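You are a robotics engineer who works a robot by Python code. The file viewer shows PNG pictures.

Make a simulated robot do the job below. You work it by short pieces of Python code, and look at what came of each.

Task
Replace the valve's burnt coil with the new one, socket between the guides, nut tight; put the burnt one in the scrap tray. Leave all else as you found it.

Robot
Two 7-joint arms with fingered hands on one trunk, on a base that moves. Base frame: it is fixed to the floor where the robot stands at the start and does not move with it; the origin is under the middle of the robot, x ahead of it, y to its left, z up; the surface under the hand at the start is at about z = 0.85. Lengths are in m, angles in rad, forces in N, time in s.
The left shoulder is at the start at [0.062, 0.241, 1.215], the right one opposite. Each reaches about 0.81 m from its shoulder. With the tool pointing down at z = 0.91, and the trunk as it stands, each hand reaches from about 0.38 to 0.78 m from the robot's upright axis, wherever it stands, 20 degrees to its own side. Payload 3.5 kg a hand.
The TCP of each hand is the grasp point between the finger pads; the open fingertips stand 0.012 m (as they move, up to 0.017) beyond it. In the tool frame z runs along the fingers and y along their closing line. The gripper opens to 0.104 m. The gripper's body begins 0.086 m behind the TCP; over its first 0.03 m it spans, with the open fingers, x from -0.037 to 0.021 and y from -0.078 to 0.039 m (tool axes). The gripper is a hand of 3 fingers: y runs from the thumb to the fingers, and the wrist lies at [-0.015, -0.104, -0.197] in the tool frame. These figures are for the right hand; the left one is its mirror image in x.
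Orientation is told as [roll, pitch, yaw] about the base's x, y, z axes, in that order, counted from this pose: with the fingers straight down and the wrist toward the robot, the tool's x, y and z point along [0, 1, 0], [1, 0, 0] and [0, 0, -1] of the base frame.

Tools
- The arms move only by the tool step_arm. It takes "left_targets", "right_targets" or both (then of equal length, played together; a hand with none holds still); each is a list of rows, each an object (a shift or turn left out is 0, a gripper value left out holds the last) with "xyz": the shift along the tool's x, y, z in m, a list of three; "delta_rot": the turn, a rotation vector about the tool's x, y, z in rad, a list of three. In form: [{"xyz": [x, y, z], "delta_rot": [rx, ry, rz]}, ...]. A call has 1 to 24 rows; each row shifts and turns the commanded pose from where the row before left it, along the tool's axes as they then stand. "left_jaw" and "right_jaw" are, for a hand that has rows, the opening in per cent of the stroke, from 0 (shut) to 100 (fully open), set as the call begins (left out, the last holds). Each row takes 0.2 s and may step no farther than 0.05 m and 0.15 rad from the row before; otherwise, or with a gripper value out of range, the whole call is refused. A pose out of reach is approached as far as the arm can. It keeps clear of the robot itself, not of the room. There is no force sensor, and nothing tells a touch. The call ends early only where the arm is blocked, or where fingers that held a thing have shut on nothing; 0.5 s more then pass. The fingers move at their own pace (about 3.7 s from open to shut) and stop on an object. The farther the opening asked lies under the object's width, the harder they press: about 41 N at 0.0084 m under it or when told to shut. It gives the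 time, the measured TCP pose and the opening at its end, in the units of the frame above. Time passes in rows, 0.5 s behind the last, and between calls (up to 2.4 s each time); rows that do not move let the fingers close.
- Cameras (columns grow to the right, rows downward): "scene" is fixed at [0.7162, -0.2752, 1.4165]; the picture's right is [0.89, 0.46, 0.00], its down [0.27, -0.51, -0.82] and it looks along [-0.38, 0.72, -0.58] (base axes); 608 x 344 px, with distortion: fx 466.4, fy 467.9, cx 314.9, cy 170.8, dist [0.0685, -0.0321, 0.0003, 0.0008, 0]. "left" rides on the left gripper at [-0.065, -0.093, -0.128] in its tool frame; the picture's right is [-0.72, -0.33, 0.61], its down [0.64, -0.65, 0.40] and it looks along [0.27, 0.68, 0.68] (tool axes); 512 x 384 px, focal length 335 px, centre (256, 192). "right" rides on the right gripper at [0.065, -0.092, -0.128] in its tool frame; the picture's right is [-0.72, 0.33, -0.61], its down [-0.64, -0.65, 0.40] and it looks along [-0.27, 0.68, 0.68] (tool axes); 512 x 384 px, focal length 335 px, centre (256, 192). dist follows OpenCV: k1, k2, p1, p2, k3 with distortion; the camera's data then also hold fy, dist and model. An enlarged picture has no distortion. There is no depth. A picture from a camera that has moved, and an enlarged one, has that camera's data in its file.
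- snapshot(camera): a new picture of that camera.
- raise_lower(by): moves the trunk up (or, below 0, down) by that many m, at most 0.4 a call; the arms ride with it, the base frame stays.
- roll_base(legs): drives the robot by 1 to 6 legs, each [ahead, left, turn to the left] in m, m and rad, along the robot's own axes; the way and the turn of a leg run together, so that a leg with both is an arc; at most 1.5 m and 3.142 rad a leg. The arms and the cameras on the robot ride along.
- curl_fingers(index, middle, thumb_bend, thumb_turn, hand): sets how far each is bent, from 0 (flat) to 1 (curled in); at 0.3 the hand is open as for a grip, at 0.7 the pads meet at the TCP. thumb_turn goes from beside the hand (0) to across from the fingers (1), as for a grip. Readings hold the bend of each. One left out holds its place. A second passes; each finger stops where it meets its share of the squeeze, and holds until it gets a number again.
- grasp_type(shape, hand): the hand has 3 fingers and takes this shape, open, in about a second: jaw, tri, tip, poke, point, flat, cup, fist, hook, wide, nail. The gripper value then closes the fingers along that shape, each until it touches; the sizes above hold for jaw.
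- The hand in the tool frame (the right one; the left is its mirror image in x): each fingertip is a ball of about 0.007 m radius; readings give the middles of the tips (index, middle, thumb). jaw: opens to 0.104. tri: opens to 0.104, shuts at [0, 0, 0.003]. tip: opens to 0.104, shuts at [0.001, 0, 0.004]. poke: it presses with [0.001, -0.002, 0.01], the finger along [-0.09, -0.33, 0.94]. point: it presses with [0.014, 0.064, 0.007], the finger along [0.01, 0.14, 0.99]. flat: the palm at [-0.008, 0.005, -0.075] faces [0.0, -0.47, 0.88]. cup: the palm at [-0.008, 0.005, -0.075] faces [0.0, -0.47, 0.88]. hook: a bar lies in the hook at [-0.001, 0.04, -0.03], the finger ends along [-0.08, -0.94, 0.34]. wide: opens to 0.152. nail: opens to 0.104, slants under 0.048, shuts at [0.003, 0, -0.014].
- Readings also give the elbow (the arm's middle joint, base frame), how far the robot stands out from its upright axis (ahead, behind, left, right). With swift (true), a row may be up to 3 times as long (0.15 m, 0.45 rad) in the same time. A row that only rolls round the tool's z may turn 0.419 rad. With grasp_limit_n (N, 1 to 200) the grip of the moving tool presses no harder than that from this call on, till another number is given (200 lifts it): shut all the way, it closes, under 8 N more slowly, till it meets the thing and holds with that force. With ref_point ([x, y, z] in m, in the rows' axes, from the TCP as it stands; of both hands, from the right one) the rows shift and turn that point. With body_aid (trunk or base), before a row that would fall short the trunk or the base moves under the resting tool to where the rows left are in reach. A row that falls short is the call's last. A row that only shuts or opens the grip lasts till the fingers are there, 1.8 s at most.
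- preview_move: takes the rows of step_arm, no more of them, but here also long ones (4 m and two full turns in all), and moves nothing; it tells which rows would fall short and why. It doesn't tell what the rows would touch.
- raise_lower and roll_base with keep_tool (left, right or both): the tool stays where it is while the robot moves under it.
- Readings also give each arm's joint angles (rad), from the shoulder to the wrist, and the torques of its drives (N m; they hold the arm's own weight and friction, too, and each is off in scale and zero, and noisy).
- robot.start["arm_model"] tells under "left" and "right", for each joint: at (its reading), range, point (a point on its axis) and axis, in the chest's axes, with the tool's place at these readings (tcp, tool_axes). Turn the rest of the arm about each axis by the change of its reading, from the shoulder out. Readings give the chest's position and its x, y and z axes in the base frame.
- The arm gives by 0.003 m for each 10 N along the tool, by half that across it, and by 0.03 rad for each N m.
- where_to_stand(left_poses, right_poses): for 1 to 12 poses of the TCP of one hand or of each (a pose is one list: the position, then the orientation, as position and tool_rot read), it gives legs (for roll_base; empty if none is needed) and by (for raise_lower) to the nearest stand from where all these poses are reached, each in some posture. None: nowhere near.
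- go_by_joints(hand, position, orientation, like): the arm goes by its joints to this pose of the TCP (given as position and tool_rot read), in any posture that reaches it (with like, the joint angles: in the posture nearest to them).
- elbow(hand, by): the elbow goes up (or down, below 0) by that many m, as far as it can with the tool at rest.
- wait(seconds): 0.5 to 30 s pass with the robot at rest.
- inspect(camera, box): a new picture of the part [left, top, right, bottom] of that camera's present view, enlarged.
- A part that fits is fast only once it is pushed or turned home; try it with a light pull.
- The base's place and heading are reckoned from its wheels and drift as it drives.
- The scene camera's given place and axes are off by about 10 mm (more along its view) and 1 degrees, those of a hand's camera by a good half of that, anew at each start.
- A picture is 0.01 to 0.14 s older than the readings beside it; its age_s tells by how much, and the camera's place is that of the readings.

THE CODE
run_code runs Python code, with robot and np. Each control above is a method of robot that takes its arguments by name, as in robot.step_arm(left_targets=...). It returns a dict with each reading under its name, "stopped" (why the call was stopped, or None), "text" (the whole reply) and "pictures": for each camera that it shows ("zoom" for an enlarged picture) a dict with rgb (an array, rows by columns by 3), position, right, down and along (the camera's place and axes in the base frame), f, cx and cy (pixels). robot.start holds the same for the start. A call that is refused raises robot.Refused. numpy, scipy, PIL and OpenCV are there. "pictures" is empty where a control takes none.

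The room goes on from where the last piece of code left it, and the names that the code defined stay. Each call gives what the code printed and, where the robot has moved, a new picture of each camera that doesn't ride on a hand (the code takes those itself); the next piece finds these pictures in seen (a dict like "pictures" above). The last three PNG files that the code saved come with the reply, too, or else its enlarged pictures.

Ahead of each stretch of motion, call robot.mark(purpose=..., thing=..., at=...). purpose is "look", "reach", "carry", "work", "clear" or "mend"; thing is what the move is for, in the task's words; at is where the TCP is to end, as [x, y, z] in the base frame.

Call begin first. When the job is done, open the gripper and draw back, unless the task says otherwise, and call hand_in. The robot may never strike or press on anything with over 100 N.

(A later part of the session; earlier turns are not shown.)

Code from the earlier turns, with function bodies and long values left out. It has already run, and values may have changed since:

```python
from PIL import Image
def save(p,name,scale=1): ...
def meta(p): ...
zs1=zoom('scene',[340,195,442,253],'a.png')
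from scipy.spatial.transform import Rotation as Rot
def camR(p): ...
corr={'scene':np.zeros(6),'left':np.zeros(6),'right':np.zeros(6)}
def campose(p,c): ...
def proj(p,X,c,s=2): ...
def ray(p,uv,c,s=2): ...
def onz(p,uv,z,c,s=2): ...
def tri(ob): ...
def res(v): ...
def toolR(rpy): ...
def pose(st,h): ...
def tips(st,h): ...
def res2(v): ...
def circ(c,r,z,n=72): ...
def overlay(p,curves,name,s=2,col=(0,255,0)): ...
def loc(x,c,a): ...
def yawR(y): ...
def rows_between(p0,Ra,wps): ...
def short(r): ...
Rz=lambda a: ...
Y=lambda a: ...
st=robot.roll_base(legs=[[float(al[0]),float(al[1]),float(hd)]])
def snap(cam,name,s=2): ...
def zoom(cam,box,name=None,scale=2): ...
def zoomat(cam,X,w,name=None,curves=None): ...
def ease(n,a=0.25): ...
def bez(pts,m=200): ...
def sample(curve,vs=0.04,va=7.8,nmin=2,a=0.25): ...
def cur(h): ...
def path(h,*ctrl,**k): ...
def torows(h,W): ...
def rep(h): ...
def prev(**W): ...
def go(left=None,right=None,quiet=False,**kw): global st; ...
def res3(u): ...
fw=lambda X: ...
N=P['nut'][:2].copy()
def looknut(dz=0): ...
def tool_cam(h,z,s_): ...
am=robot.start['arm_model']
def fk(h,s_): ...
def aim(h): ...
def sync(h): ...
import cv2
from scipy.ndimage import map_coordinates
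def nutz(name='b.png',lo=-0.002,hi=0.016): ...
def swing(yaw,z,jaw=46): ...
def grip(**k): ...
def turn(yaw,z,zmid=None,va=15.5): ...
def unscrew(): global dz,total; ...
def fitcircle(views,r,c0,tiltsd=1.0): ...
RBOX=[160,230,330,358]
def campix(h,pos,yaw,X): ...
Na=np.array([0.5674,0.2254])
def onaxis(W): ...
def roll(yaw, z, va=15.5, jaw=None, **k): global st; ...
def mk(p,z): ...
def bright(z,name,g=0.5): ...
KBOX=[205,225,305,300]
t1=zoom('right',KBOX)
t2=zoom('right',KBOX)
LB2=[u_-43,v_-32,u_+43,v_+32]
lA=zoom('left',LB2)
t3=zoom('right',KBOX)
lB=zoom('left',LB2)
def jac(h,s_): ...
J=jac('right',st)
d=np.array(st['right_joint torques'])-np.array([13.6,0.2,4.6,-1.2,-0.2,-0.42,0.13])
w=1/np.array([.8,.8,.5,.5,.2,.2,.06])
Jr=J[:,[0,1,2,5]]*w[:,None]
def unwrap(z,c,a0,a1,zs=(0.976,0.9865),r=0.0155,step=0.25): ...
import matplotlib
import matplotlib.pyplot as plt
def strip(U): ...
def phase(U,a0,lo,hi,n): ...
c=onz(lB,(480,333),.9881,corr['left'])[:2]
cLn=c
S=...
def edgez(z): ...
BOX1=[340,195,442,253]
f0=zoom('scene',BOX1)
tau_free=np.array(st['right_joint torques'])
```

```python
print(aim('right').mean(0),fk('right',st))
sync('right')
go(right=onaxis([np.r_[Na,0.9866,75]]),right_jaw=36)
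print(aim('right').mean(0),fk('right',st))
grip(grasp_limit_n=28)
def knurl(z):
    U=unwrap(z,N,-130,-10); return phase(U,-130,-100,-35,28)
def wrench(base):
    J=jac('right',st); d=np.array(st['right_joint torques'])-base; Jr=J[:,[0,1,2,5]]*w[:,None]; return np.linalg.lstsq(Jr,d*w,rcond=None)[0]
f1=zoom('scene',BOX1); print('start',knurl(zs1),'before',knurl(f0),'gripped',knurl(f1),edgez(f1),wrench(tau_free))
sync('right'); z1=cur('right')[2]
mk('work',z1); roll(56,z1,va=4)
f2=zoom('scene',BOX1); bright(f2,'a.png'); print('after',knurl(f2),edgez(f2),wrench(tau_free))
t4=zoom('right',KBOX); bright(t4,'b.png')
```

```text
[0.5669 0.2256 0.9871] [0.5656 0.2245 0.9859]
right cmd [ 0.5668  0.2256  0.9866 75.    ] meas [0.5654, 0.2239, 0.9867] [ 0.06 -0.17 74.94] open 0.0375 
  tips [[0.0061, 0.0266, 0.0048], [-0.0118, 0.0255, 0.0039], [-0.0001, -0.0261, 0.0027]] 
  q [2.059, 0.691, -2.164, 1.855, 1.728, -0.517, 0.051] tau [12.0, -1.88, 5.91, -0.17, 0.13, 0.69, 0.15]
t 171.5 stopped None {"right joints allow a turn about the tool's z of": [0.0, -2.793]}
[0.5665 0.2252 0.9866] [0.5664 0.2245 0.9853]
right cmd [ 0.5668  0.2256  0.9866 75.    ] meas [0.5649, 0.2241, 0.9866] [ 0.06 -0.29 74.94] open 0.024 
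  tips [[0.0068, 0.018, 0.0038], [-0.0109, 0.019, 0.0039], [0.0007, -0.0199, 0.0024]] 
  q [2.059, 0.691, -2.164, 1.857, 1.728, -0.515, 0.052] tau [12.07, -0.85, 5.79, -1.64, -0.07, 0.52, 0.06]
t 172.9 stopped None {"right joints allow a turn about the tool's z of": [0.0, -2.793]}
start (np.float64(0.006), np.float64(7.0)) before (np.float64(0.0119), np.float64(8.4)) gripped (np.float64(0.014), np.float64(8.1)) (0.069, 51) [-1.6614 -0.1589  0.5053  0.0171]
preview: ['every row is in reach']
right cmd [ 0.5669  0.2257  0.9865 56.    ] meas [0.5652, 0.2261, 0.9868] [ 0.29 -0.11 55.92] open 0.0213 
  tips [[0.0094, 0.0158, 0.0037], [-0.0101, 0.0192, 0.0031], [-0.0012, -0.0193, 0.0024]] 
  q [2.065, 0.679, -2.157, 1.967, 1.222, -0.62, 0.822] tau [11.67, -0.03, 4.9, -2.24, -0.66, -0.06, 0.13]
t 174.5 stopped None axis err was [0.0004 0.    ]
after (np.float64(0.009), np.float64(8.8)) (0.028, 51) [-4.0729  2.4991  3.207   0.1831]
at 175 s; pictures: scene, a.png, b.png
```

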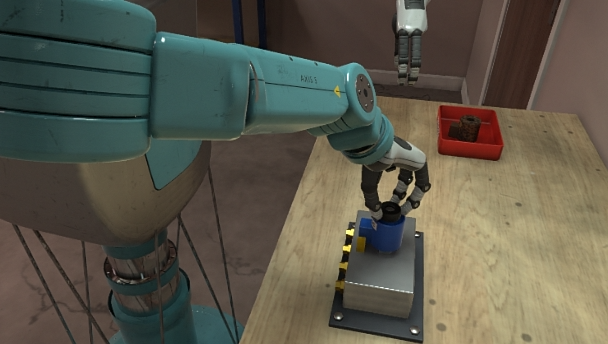

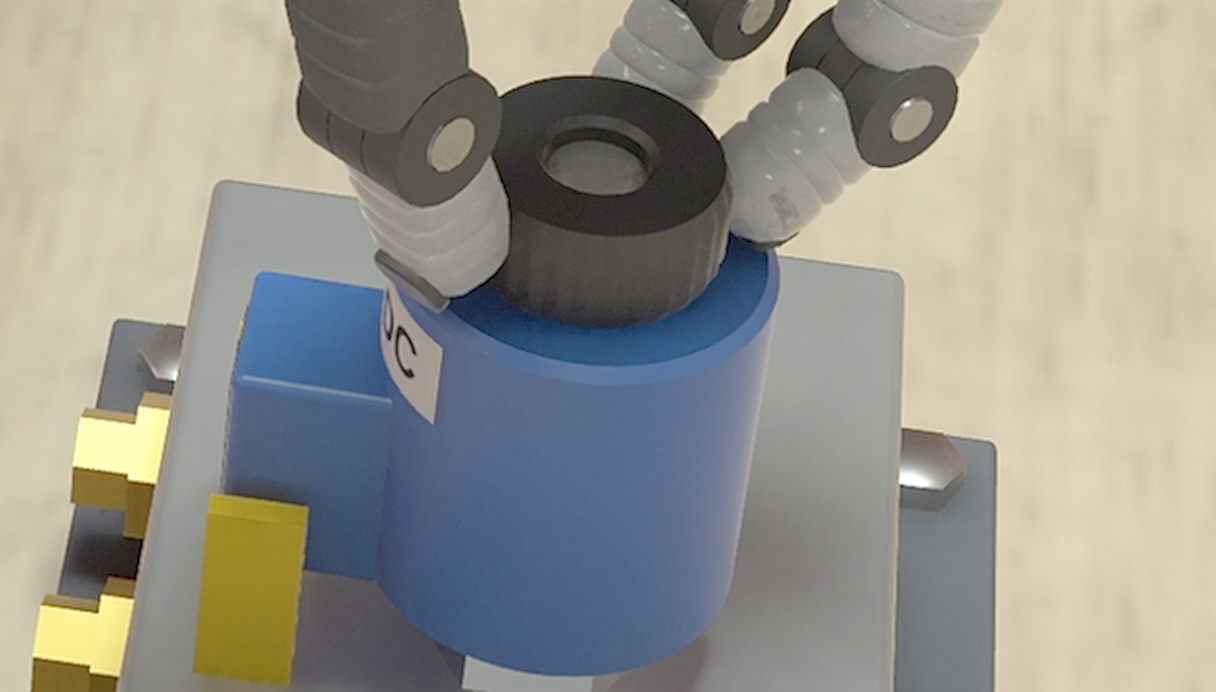

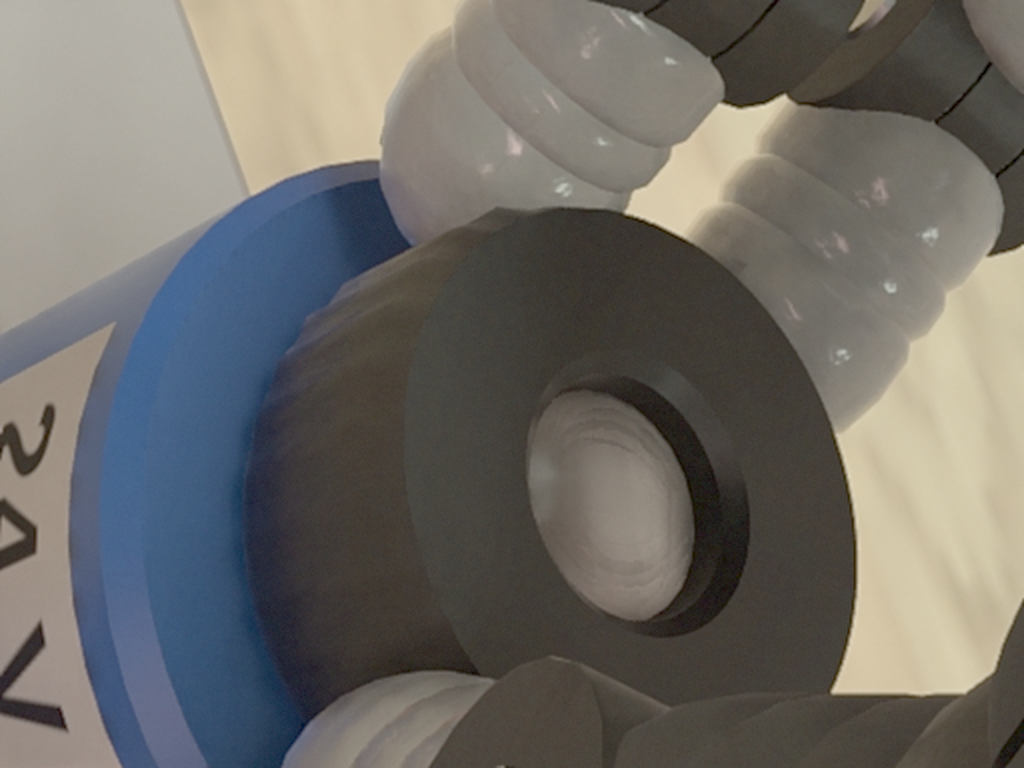

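```python
roll(36,z1,va=4)
f3=zoom('scene',BOX1); bright(f3,'a.png'); print('after',knurl(f3),edgez(f3),wrench(tau_free))
t5=zoom('right',KBOX); bright(t5,'b.png')
lC=zoom('left',LB2); bright(lC,'c.png'); print(phase(unwrap(lC,cLn,30,210),30,145,195,28),phase(unwrap(lB,cLn,30,210),30,145,195,28))
```

```text
preview: ['every row is in reach']
right cmd [ 0.567   0.2259  0.9865 36.    ] meas [0.5686, 0.2287, 0.9863] [-0.06 -0.17 35.87] open 0.0214 
  tips [[0.0041, 0.0179, 0.0042], [-0.0119, 0.0182, 0.0028], [0.0042, -0.0204, 0.0034]] 
  q [2.018, 0.632, -2.08, 2.033, 0.991, -0.909, 1.339] tau [12.98, 0.34, 6.17, -1.79, -0.85, -0.18, 0.11]
t 176.2 stopped None axis err was [0.     0.0003]
after (np.float64(0.0074), np.float64(3.0)) (-0.041, 51) [-3.6224  2.0198 -1.5481  0.0998]
(np.float64(0.0365), np.float64(0.7)) (np.float64(0.0412), np.float64(0.5))
at 176 s; pictures: scene, a.png, b.png, c.png
```

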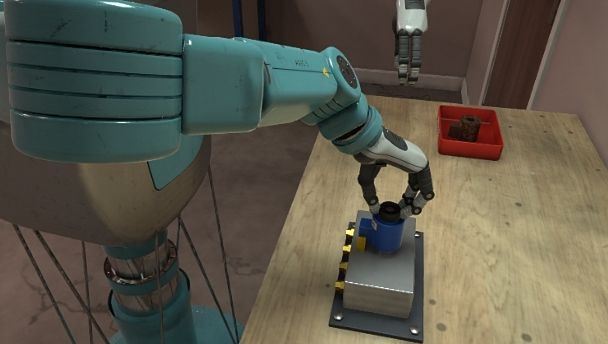

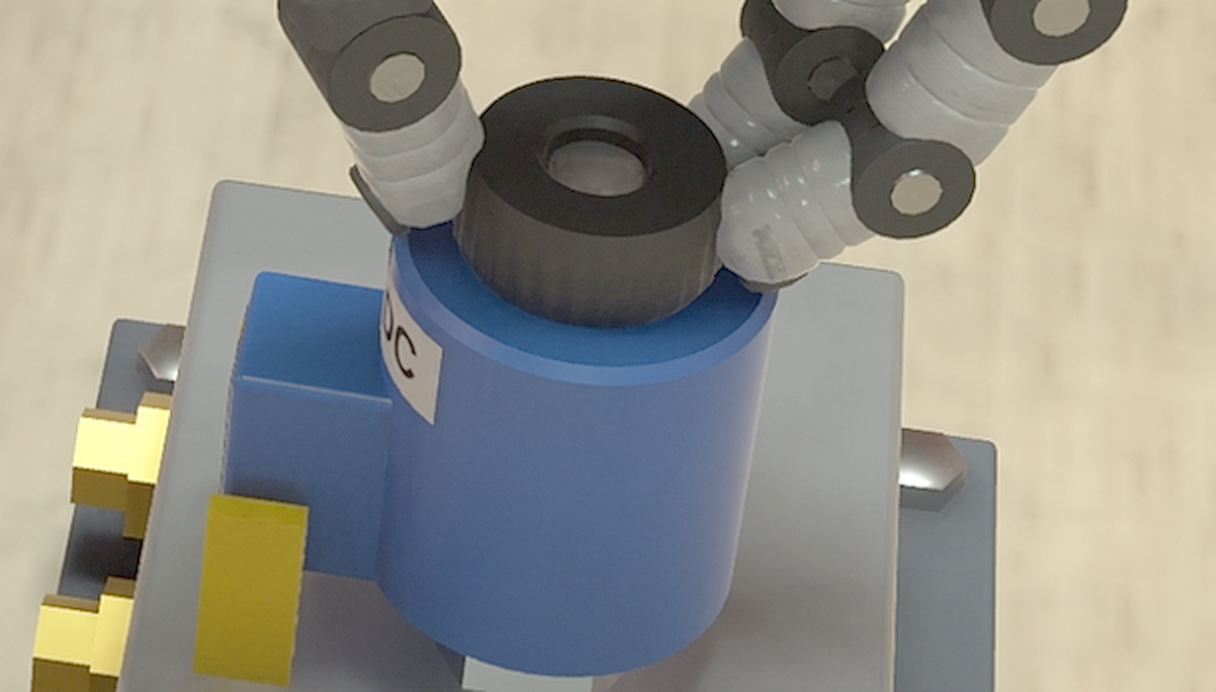

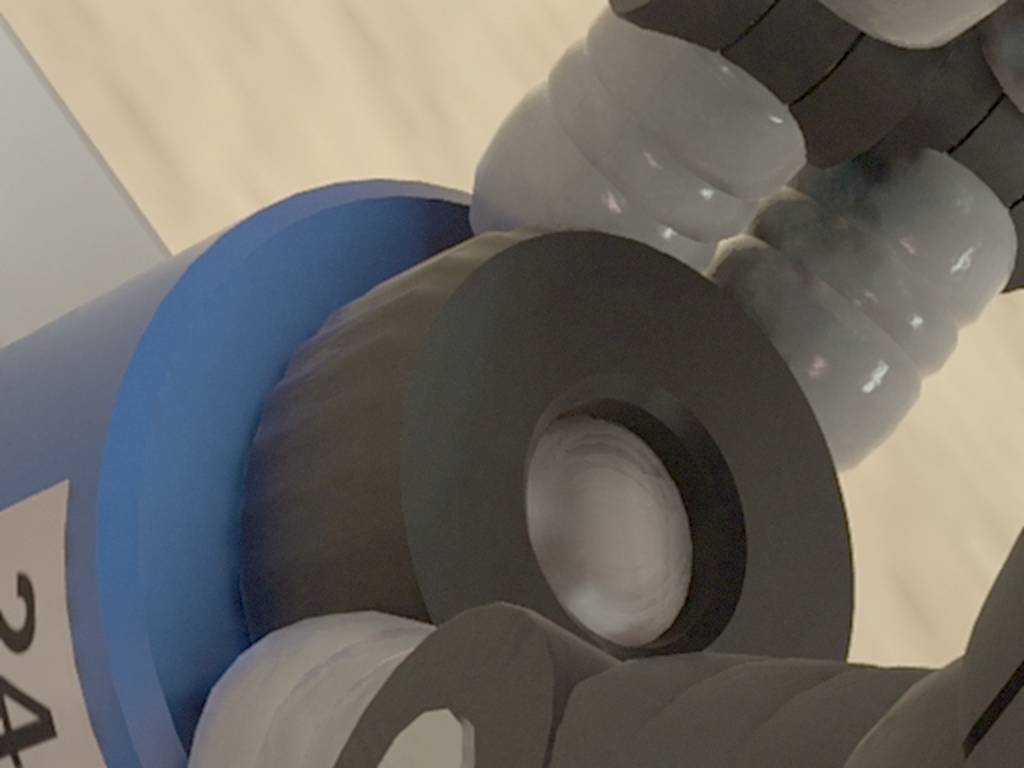

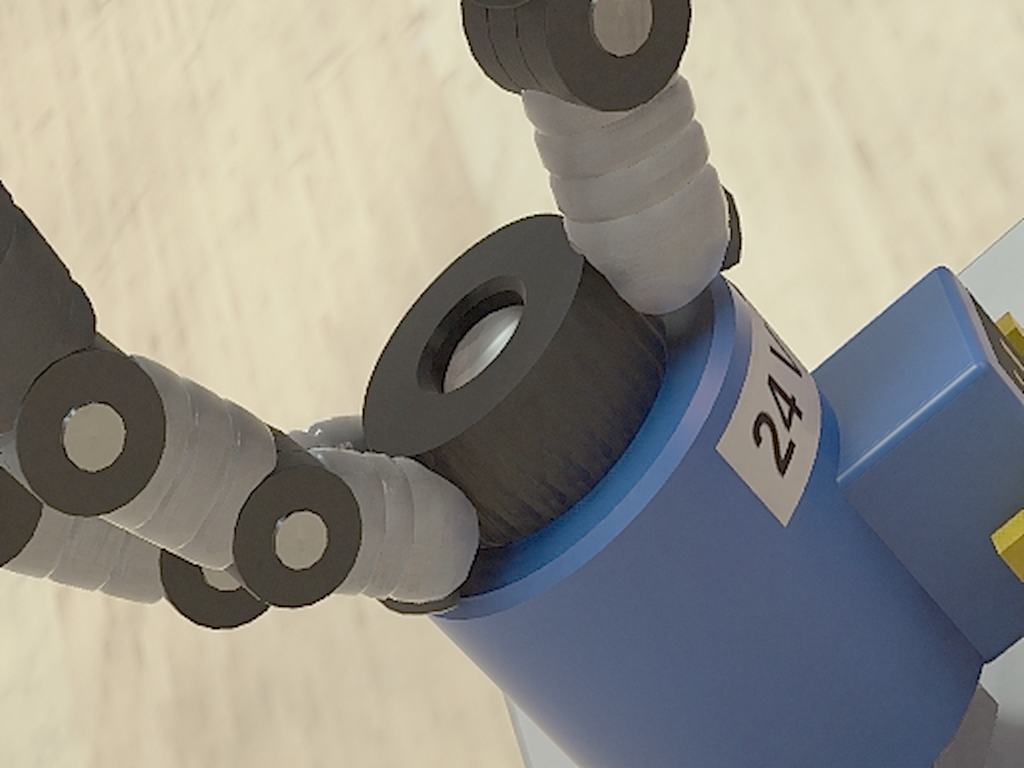

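```python
roll(-10,z1-0.0001,va=5)
f4=zoom('scene',BOX1); bright(f4,'a.png'); print('after',knurl(f4),edgez(f4),wrench(tau_free))
t6=zoom('right',KBOX); bright(t6,'b.png')
lD=zoom('left',LB2); bright(lD,'c.png')
```

```text
preview: ['every row is in reach']
right cmd [  0.5675   0.226    0.9864 -10.    ] meas [0.5742, 0.2331, 0.9877] [  0.63  -0.97 -10.03] open 0.0123 
  tips [[0.0056, 0.0101, 0.0029], [-0.01, 0.0153, 0.0032], [0.0101, 0.0051, -0.0052]] 
  q [1.986, 0.372, -2.012, 1.923, 1.105, -1.45, 2.096] tau [9.39, 0.85, 1.99, 3.81, 3.11, -1.82, -0.45]
t 178.9 stopped None axis err was [-0.0003 -0.0003]
after (np.float64(0.0013), np.float64(6.1)) (-0.072, 51) [-17.0378  -9.6758  -2.5956   0.1422]
at 179 s; pictures: scene, a.png, b.png, c.png
```

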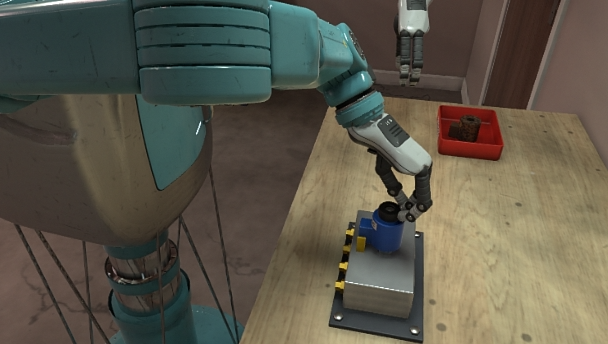

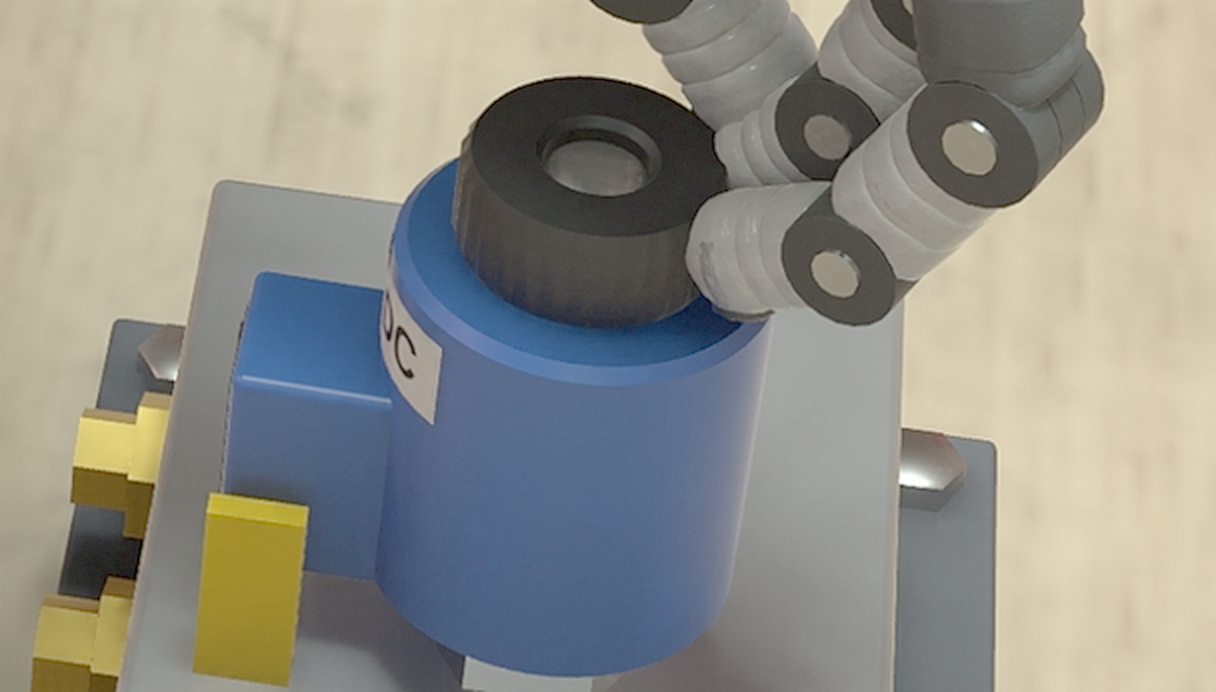

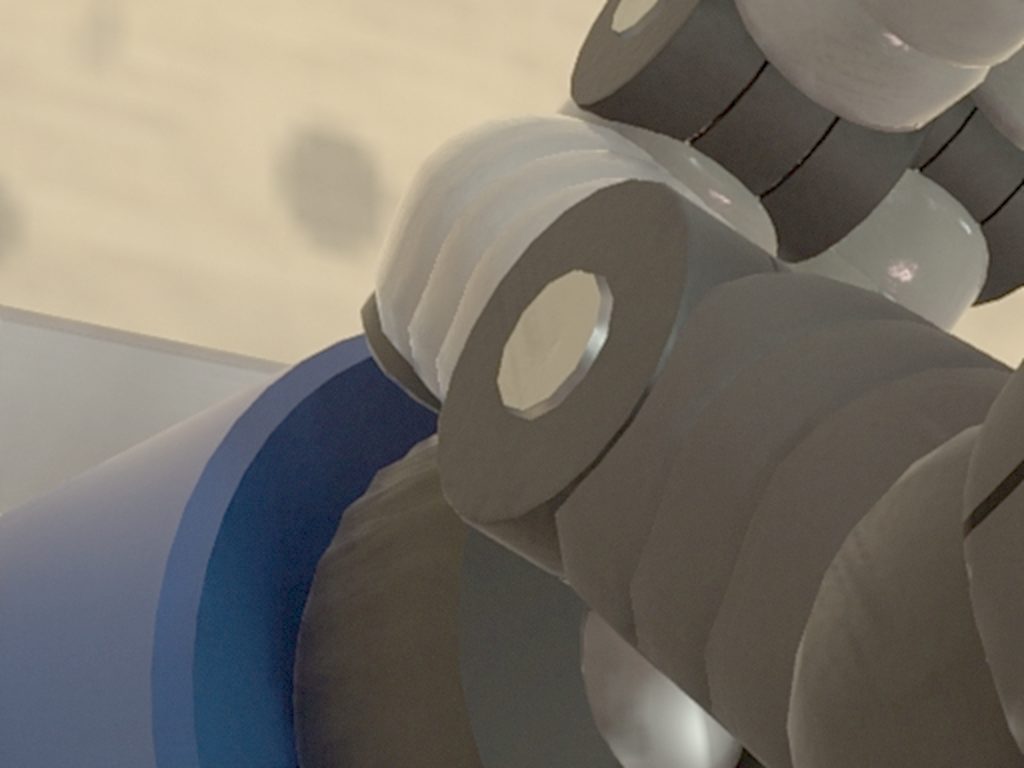

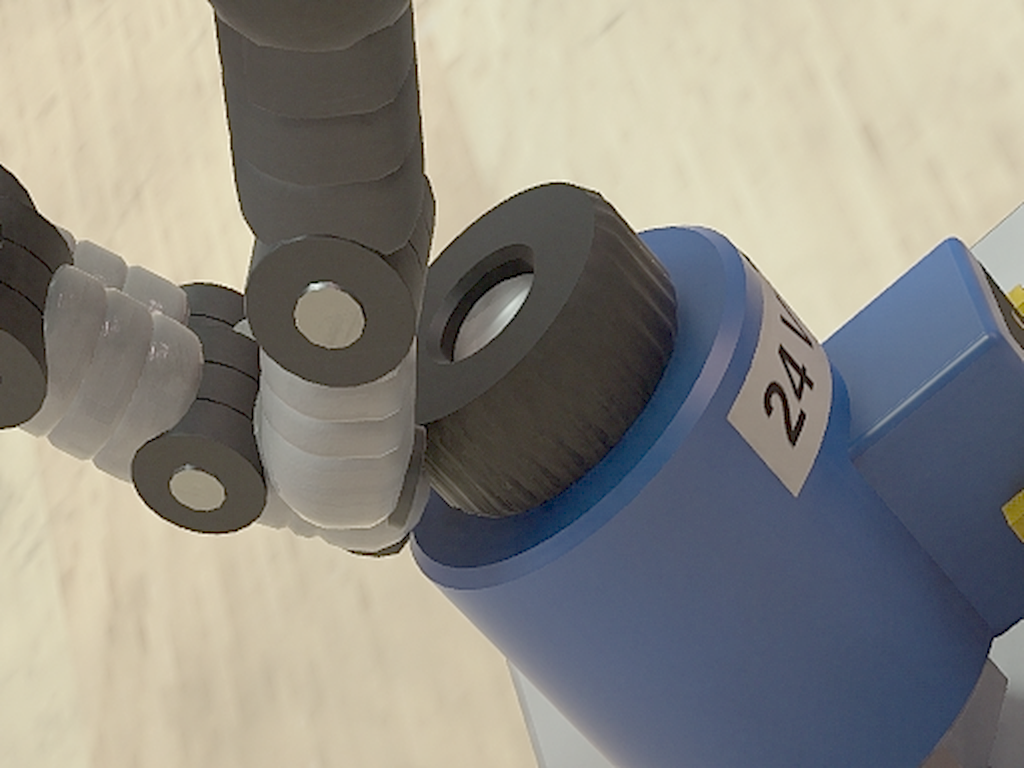

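```python
sync('right'); print(cur('right'))
robot.mark(purpose='mend',thing='nut',at=[float(Na[0]),float(Na[1]),0.9866])
go(right=path('right',np.r_[0.580,0.239,0.988,-10],np.r_[0.578,0.237,1.006,-8],vs=0.012))
ex=-0.0012
sync('right')
go(right=path('right',onaxis([np.r_[Na,1.008,20]])[0],nmin=6),right_jaw=44)
roll(205,1.005,va=20)
f5=zoom('scene',BOX1); bright(f5,'a.png'); print('free',knurl(f5),edgez(f5))
t7=zoom('right',RBOX); bright(t7,'b.png')
```

```text
[  0.5671   0.2258   0.9867 -10.    ]
right cmd [ 0.578  0.237  1.006 -8.   ] meas [0.5769, 0.2367, 1.0069] [ 0.   -0.11 -8.42] open 0.0011 
  tips [[0.0051, 0.01, 0.005], [-0.0117, 0.0044, 0.0018], [0.0064, -0.0006, 0.0001]] 
  q [2.009, 0.372, -1.981, 1.887, 1.154, -1.449, 2.011] tau [12.15, -0.61, 5.29, -1.08, -0.46, -0.08, 0.07]
t 180.1 stopped stopped in row 3 (right hand): the held thing left the tool; the commanded pose is now the measured one {"right joints allow a turn about the tool's z of": [1.92, -4.014], 'stopped in row 3 (right hand)': 'the held thing left the tool; the commanded pose is now the measured one'}
right cmd [ 0.5678  0.2243  1.008  20.    ] meas [0.5675, 0.2225, 1.0084] [-0.29 -0.23 19.42] open 0.0435 
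  tips [[0.006, 0.0298, 0.0044], [-0.0115, 0.0301, 0.0042], [0.0, -0.0304, 0.0032]] 
  q [2.046, 0.576, -2.019, 2.058, 1.028, -1.159, 1.609] tau [11.62, -0.39, 6.16, -1.13, -0.38, 0.15, 0.15]
t 181.8 stopped None {"right joints allow a turn about the tool's z of": [2.269, -3.665]}
preview: ['every row is in reach']
right cmd [  0.5669   0.2265   1.005  205.    ] meas [0.5662, 0.2249, 1.0046] [   0.06   -0.11 -155.39] open 0.0435 
  tips [[0.006, 0.0298, 0.0044], [-0.0115, 0.0301, 0.0042], [0.0, -0.0304, 0.0032]] 
  q [1.749, 0.056, -1.801, 0.747, 2.124, -2.012, -2.545] tau [14.72, -0.2, 3.98, -0.97, 0.28, -0.48, 0.18]
t 185.1 stopped None axis err was [-0.0006 -0.0002]
free (np.float64(0.0076), np.float64(7.3)) (0.018, 51)
at 185 s; pictures: scene, a.png, b.png
```

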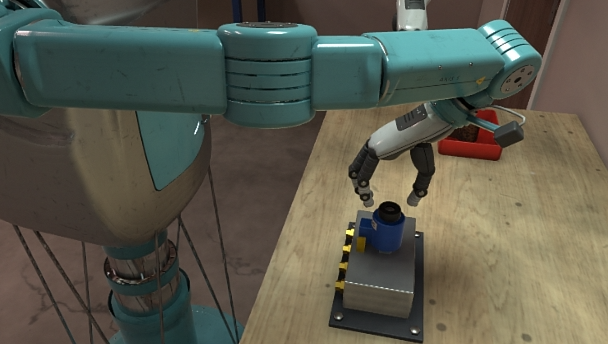

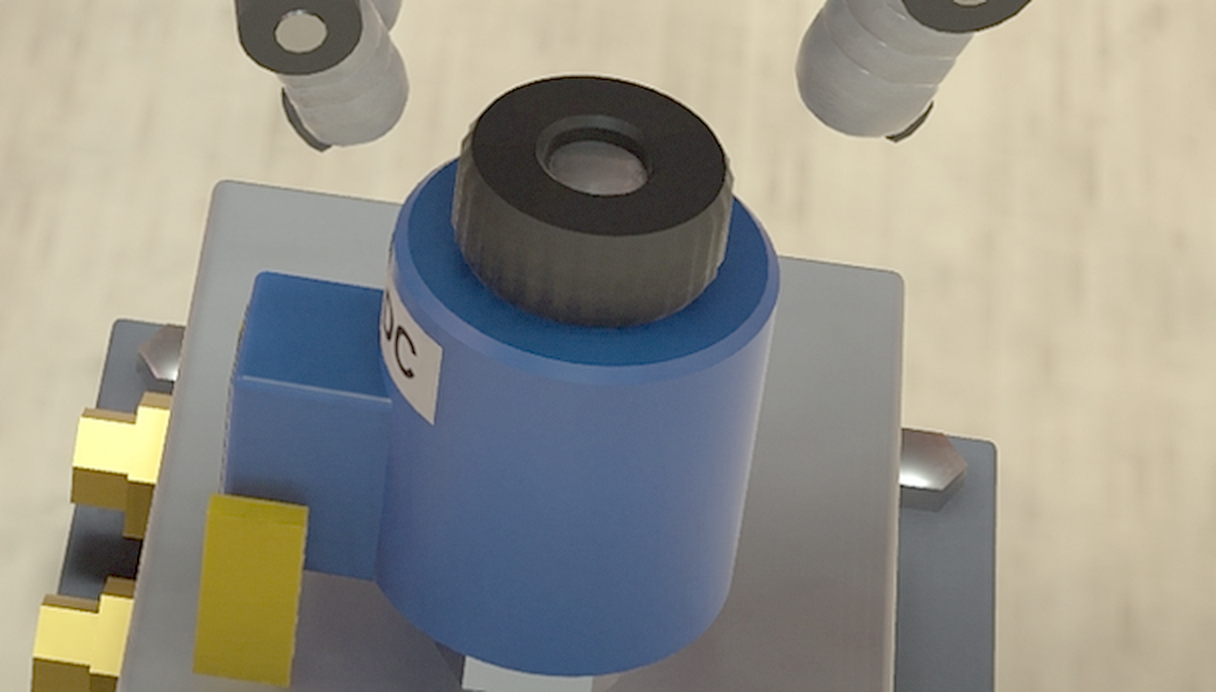

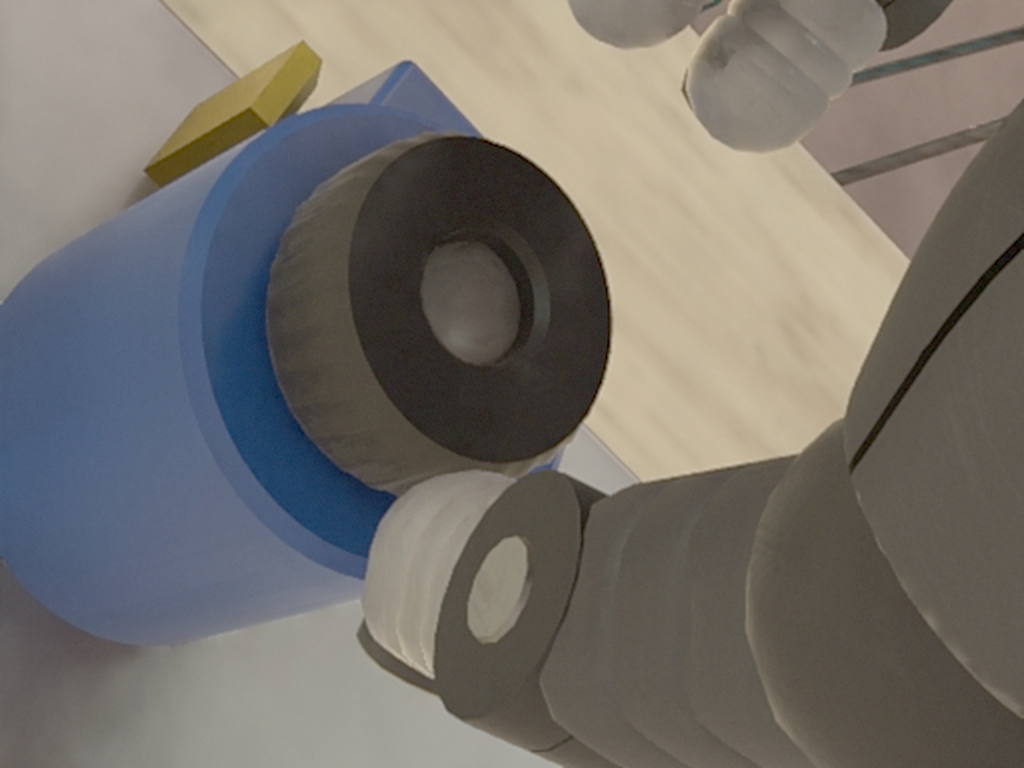

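```python
S=[]
for z in (zs1,f0,f1,f2,f3,f4,f5):
    S+=[strip(unwrap(z,N,-160,20)),np.zeros((4,720),np.uint8)]
Image.fromarray(np.vstack(S)).resize((1440,896)).save('a.png')
for k in range(3):
    z=zoom('scene',BOX1); print(knurl(z),edgez(z))
S=[]
for z in (zs1,f0,f1,f2,f3,f4,f5):
    a=np.asarray(z['rgb'])[60:170,320:380].astype(np.float32); S.append(np.clip(255*(a/90)**0.7,0,255).astype(np.uint8))
Image.fromarray(np.hstack(S)).resize((1680,440),Image.LANCZOS).save('b.png')
```

```text
(np.float64(0.0081), np.float64(7.5)) (0.02, 51)
(np.float64(0.0083), np.float64(7.4)) (0.018, 51)
(np.float64(0.0079), np.float64(7.5)) (0.018, 51)
at 185 s; pictures: a.png, b.png
```

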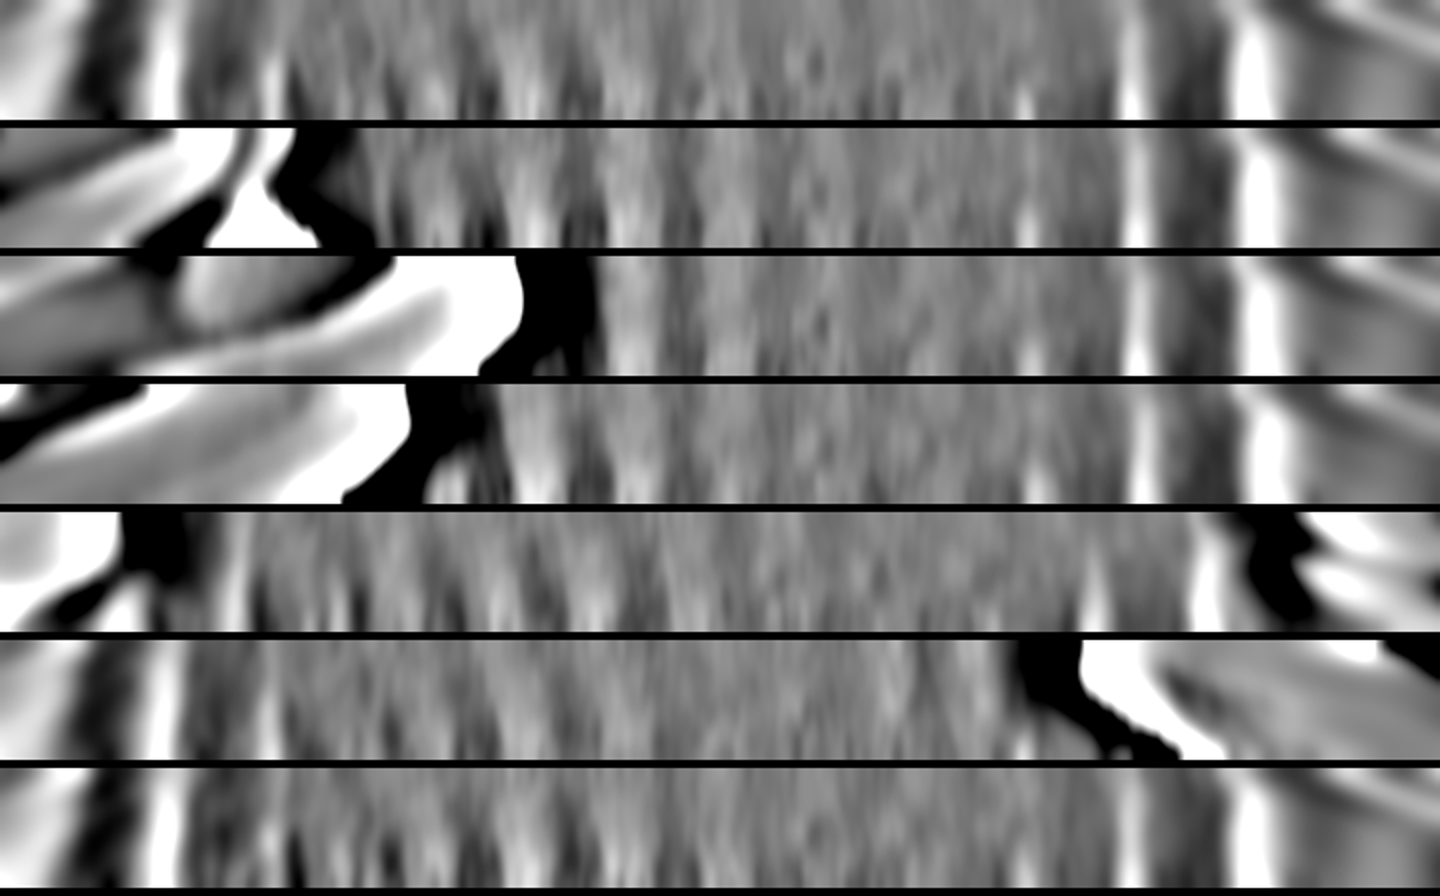

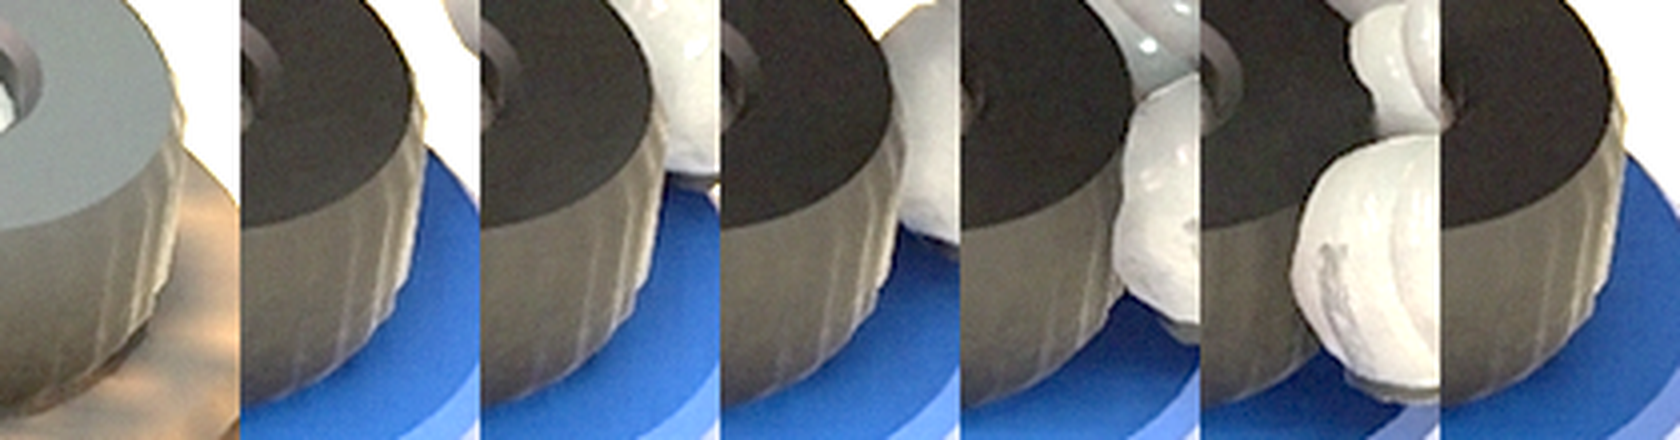

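```python
sync('right')
mk('reach',0.9866)
go(right=path('right',onaxis([np.r_[Na,0.9866,203]])[0],vs=0.012),right_jaw=38)
tau_free=np.mean([st['right_joint torques'],[15.65,0.03,3.28,0.44,0.21,-0.37,0.11],[15.33,-0.64,3.74,-0.62,0.21,-0.55,0.08],[14.74,0,3.49,-0.83,0.13,-0.54,0.15],[14.24,0.54,3.8,0.44,0.13,-0.44,0.18],[14.72,-0.2,3.98,-0.97,0.28,-0.48,0.18]],0)
go(right=[cur('right')]*3,right_jaw=0,grasp_limit_n=30)
def knurl(z):
    U=unwrap(z,N,-130,-10); return phase(U,-130,-105,-25,30)
F=[f5,zoom('scene',BOX1)]; print('free',knurl(f5),'gripped',knurl(F[-1]),edgez(F[-1]),wrench(tau_free))
sync('right'); z1=cur('right')[2]
mk('work',z1); roll(193,z1,va=3)
F.append(zoom('scene',BOX1)); print('after',knurl(F[-1]),edgez(F[-1]),wrench(tau_free)); bright(F[-1],'a.png')
bright(zoom('right',KBOX),'b.png')
def strips(F):
    S=[]
    for z in F: S+=[strip(unwrap(z,N,-160,20)),np.zeros((4,720),np.uint8)]
    Image.fromarray(np.vstack(S)).resize((1440,128*len(F))).save('c.png')
strips(F)
```

```text
right cmd [  0.5669   0.2265   0.9866 203.    ] meas [0.5659, 0.2265, 0.9856] [   0.06    0.   -157.16] open 0.0405 
  tips [[0.0056, 0.0258, 0.0041], [-0.0105, 0.0271, 0.0027], [0.0004, -0.0257, 0.0027]] 
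  q [1.712, 0.056, -1.799, 0.737, 2.11, -1.981, -2.529] tau [14.97, -0.05, 3.81, -0.29, 0.2, -0.4, 0.14]
t 185.9 stopped None {"right joints allow a turn about the tool's z of": [2.269, -0.524]}
right cmd [  0.5669   0.2265   0.9866 203.    ] meas [0.5658, 0.2266, 0.9859] [   0.06    0.11 -157.16] open 0.0234 
  tips [[0.0046, 0.0189, 0.0041], [-0.0112, 0.014, 0.0027], [-0.0003, -0.0218, 0.0015]] 
  q [1.712, 0.056, -1.799, 0.738, 2.112, -1.981, -2.529] tau [15.65, 0.85, 3.41, -0.47, 0.19, -0.51, 0.12]
t 187.9 stopped None {"right joints allow a turn about the tool's z of": [2.269, -0.524]}
free (np.float64(0.0075), np.float64(1.9)) gripped (np.float64(0.0073), np.float64(2.0)) (-0.068, 51) [ 0.5632 -0.4844 -0.8336 -0.0424]
preview: ['every row is in reach']
right cmd [  0.5671   0.2266   0.9861 193.    ] meas [0.5661, 0.2268, 0.9859] [   0.06    0.34 -167.13] open 0.0204 
  tips [[0.0074, 0.0181, 0.0042], [-0.0107, 0.0144, 0.004], [-0.0014, -0.0204, 0.0022]] 
  q [1.703, 0.106, -1.761, 0.77, 2.15, -1.927, -2.363] tau [15.57, -0.4, 4.12, -0.67, 0.28, -0.14, 0.3]
t 189.3 stopped None axis err was [-0.0004  0.0002]
after (np.float64(0.0059), np.float64(1.8)) (-0.063, 51) [-1.0491 -0.999  -0.8756  0.2495]
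at 189 s; pictures: scene, a.png, b.png, c.png
```

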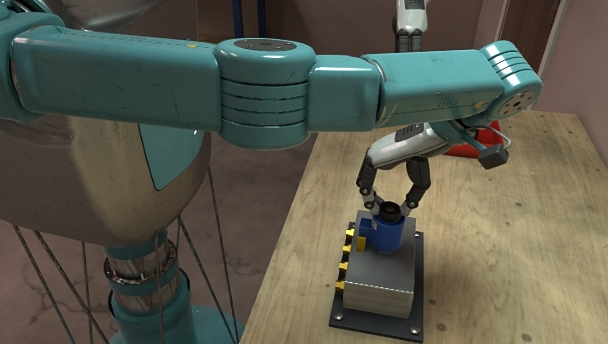

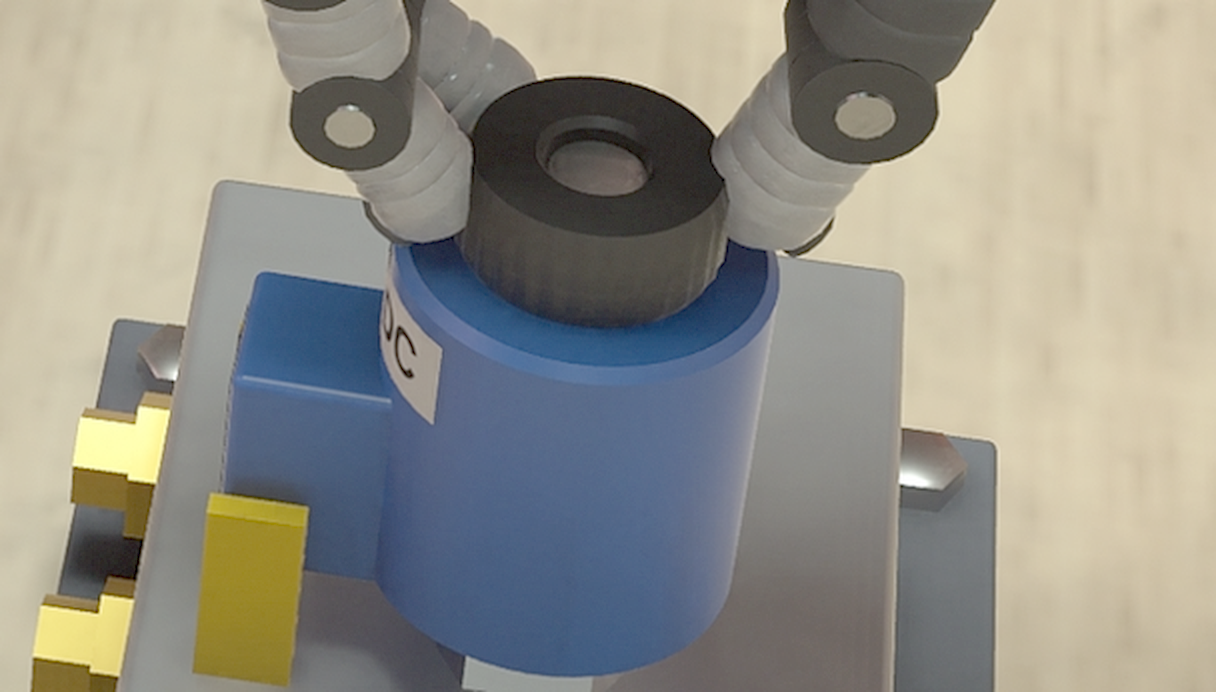

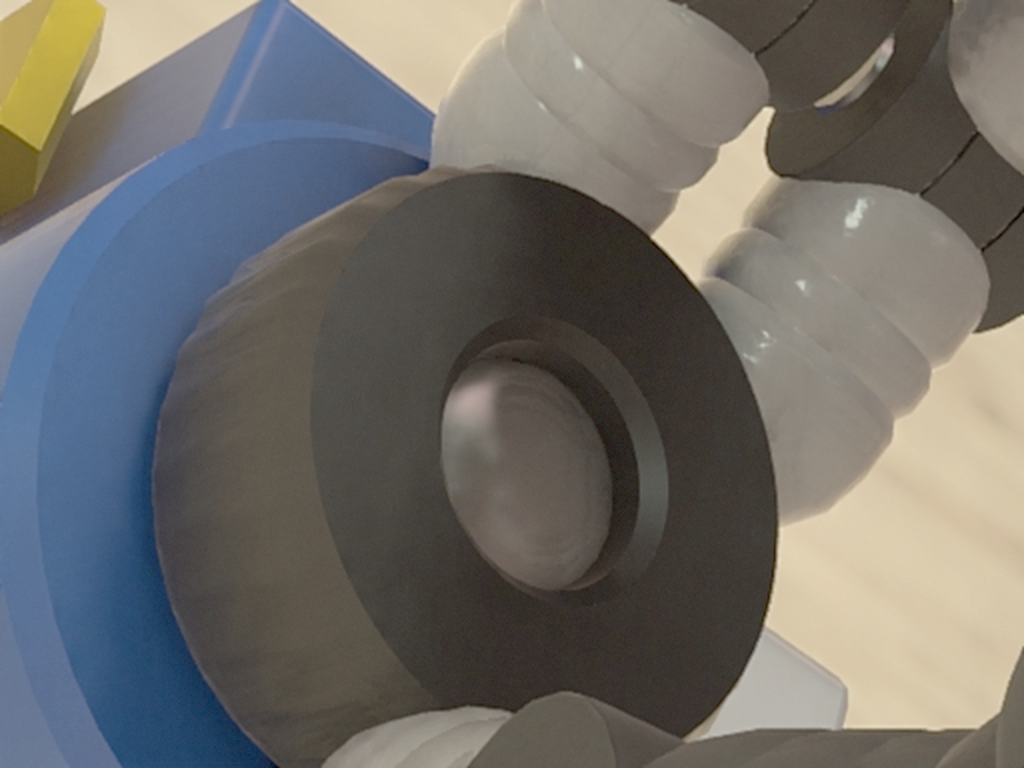

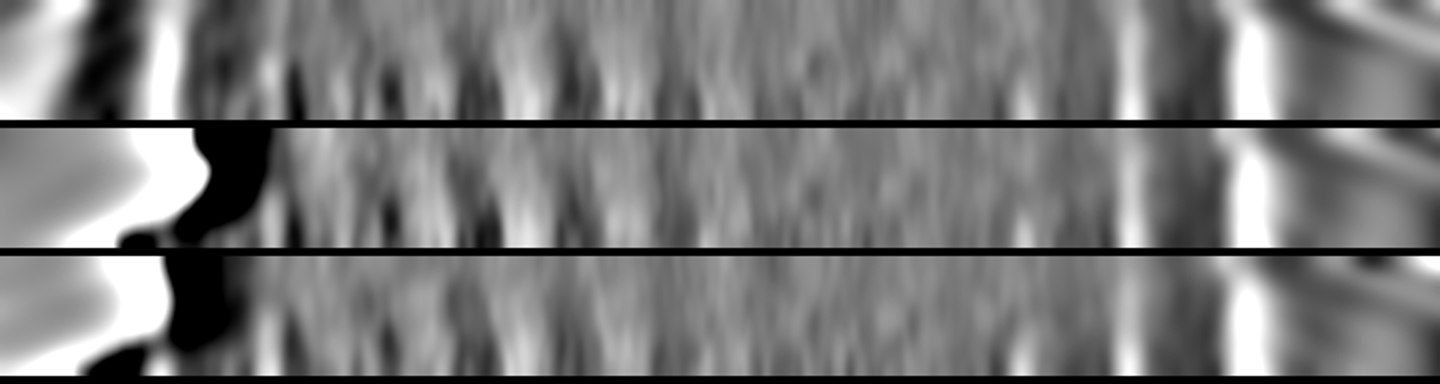

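```python
roll(175,z1,va=3.5,grasp_limit_n=40)
F.append(zoom('scene',BOX1)); print('after',knurl(F[-1]),edgez(F[-1]),wrench(tau_free)); bright(F[-1],'a.png')
bright(zoom('right',KBOX),'b.png'); strips(F)
```

```text
preview: ['every row is in reach']
right cmd [  0.5675   0.2266   0.9861 175.    ] meas [0.5677, 0.2326, 0.9864] [ -0.52   0.06 174.92] open 0.0146 
  tips [[0.0066, 0.0179, 0.0041], [-0.0097, 0.0073, 0.0025], [-0.0025, -0.0193, 0.0017]] 
  q [1.7, 0.206, -1.738, 0.864, 2.246, -1.778, -2.089] tau [13.87, 3.99, 1.89, -1.19, -0.61, -3.24, 0.7]
t 191.3 stopped None axis err was [ 0.     -0.0007]
after (np.float64(0.0029), np.float64(0.9)) (0.004, 49) [12.4461  1.972  -2.9196  0.0866]
at 191 s; pictures: scene, a.png, b.png, c.png
```

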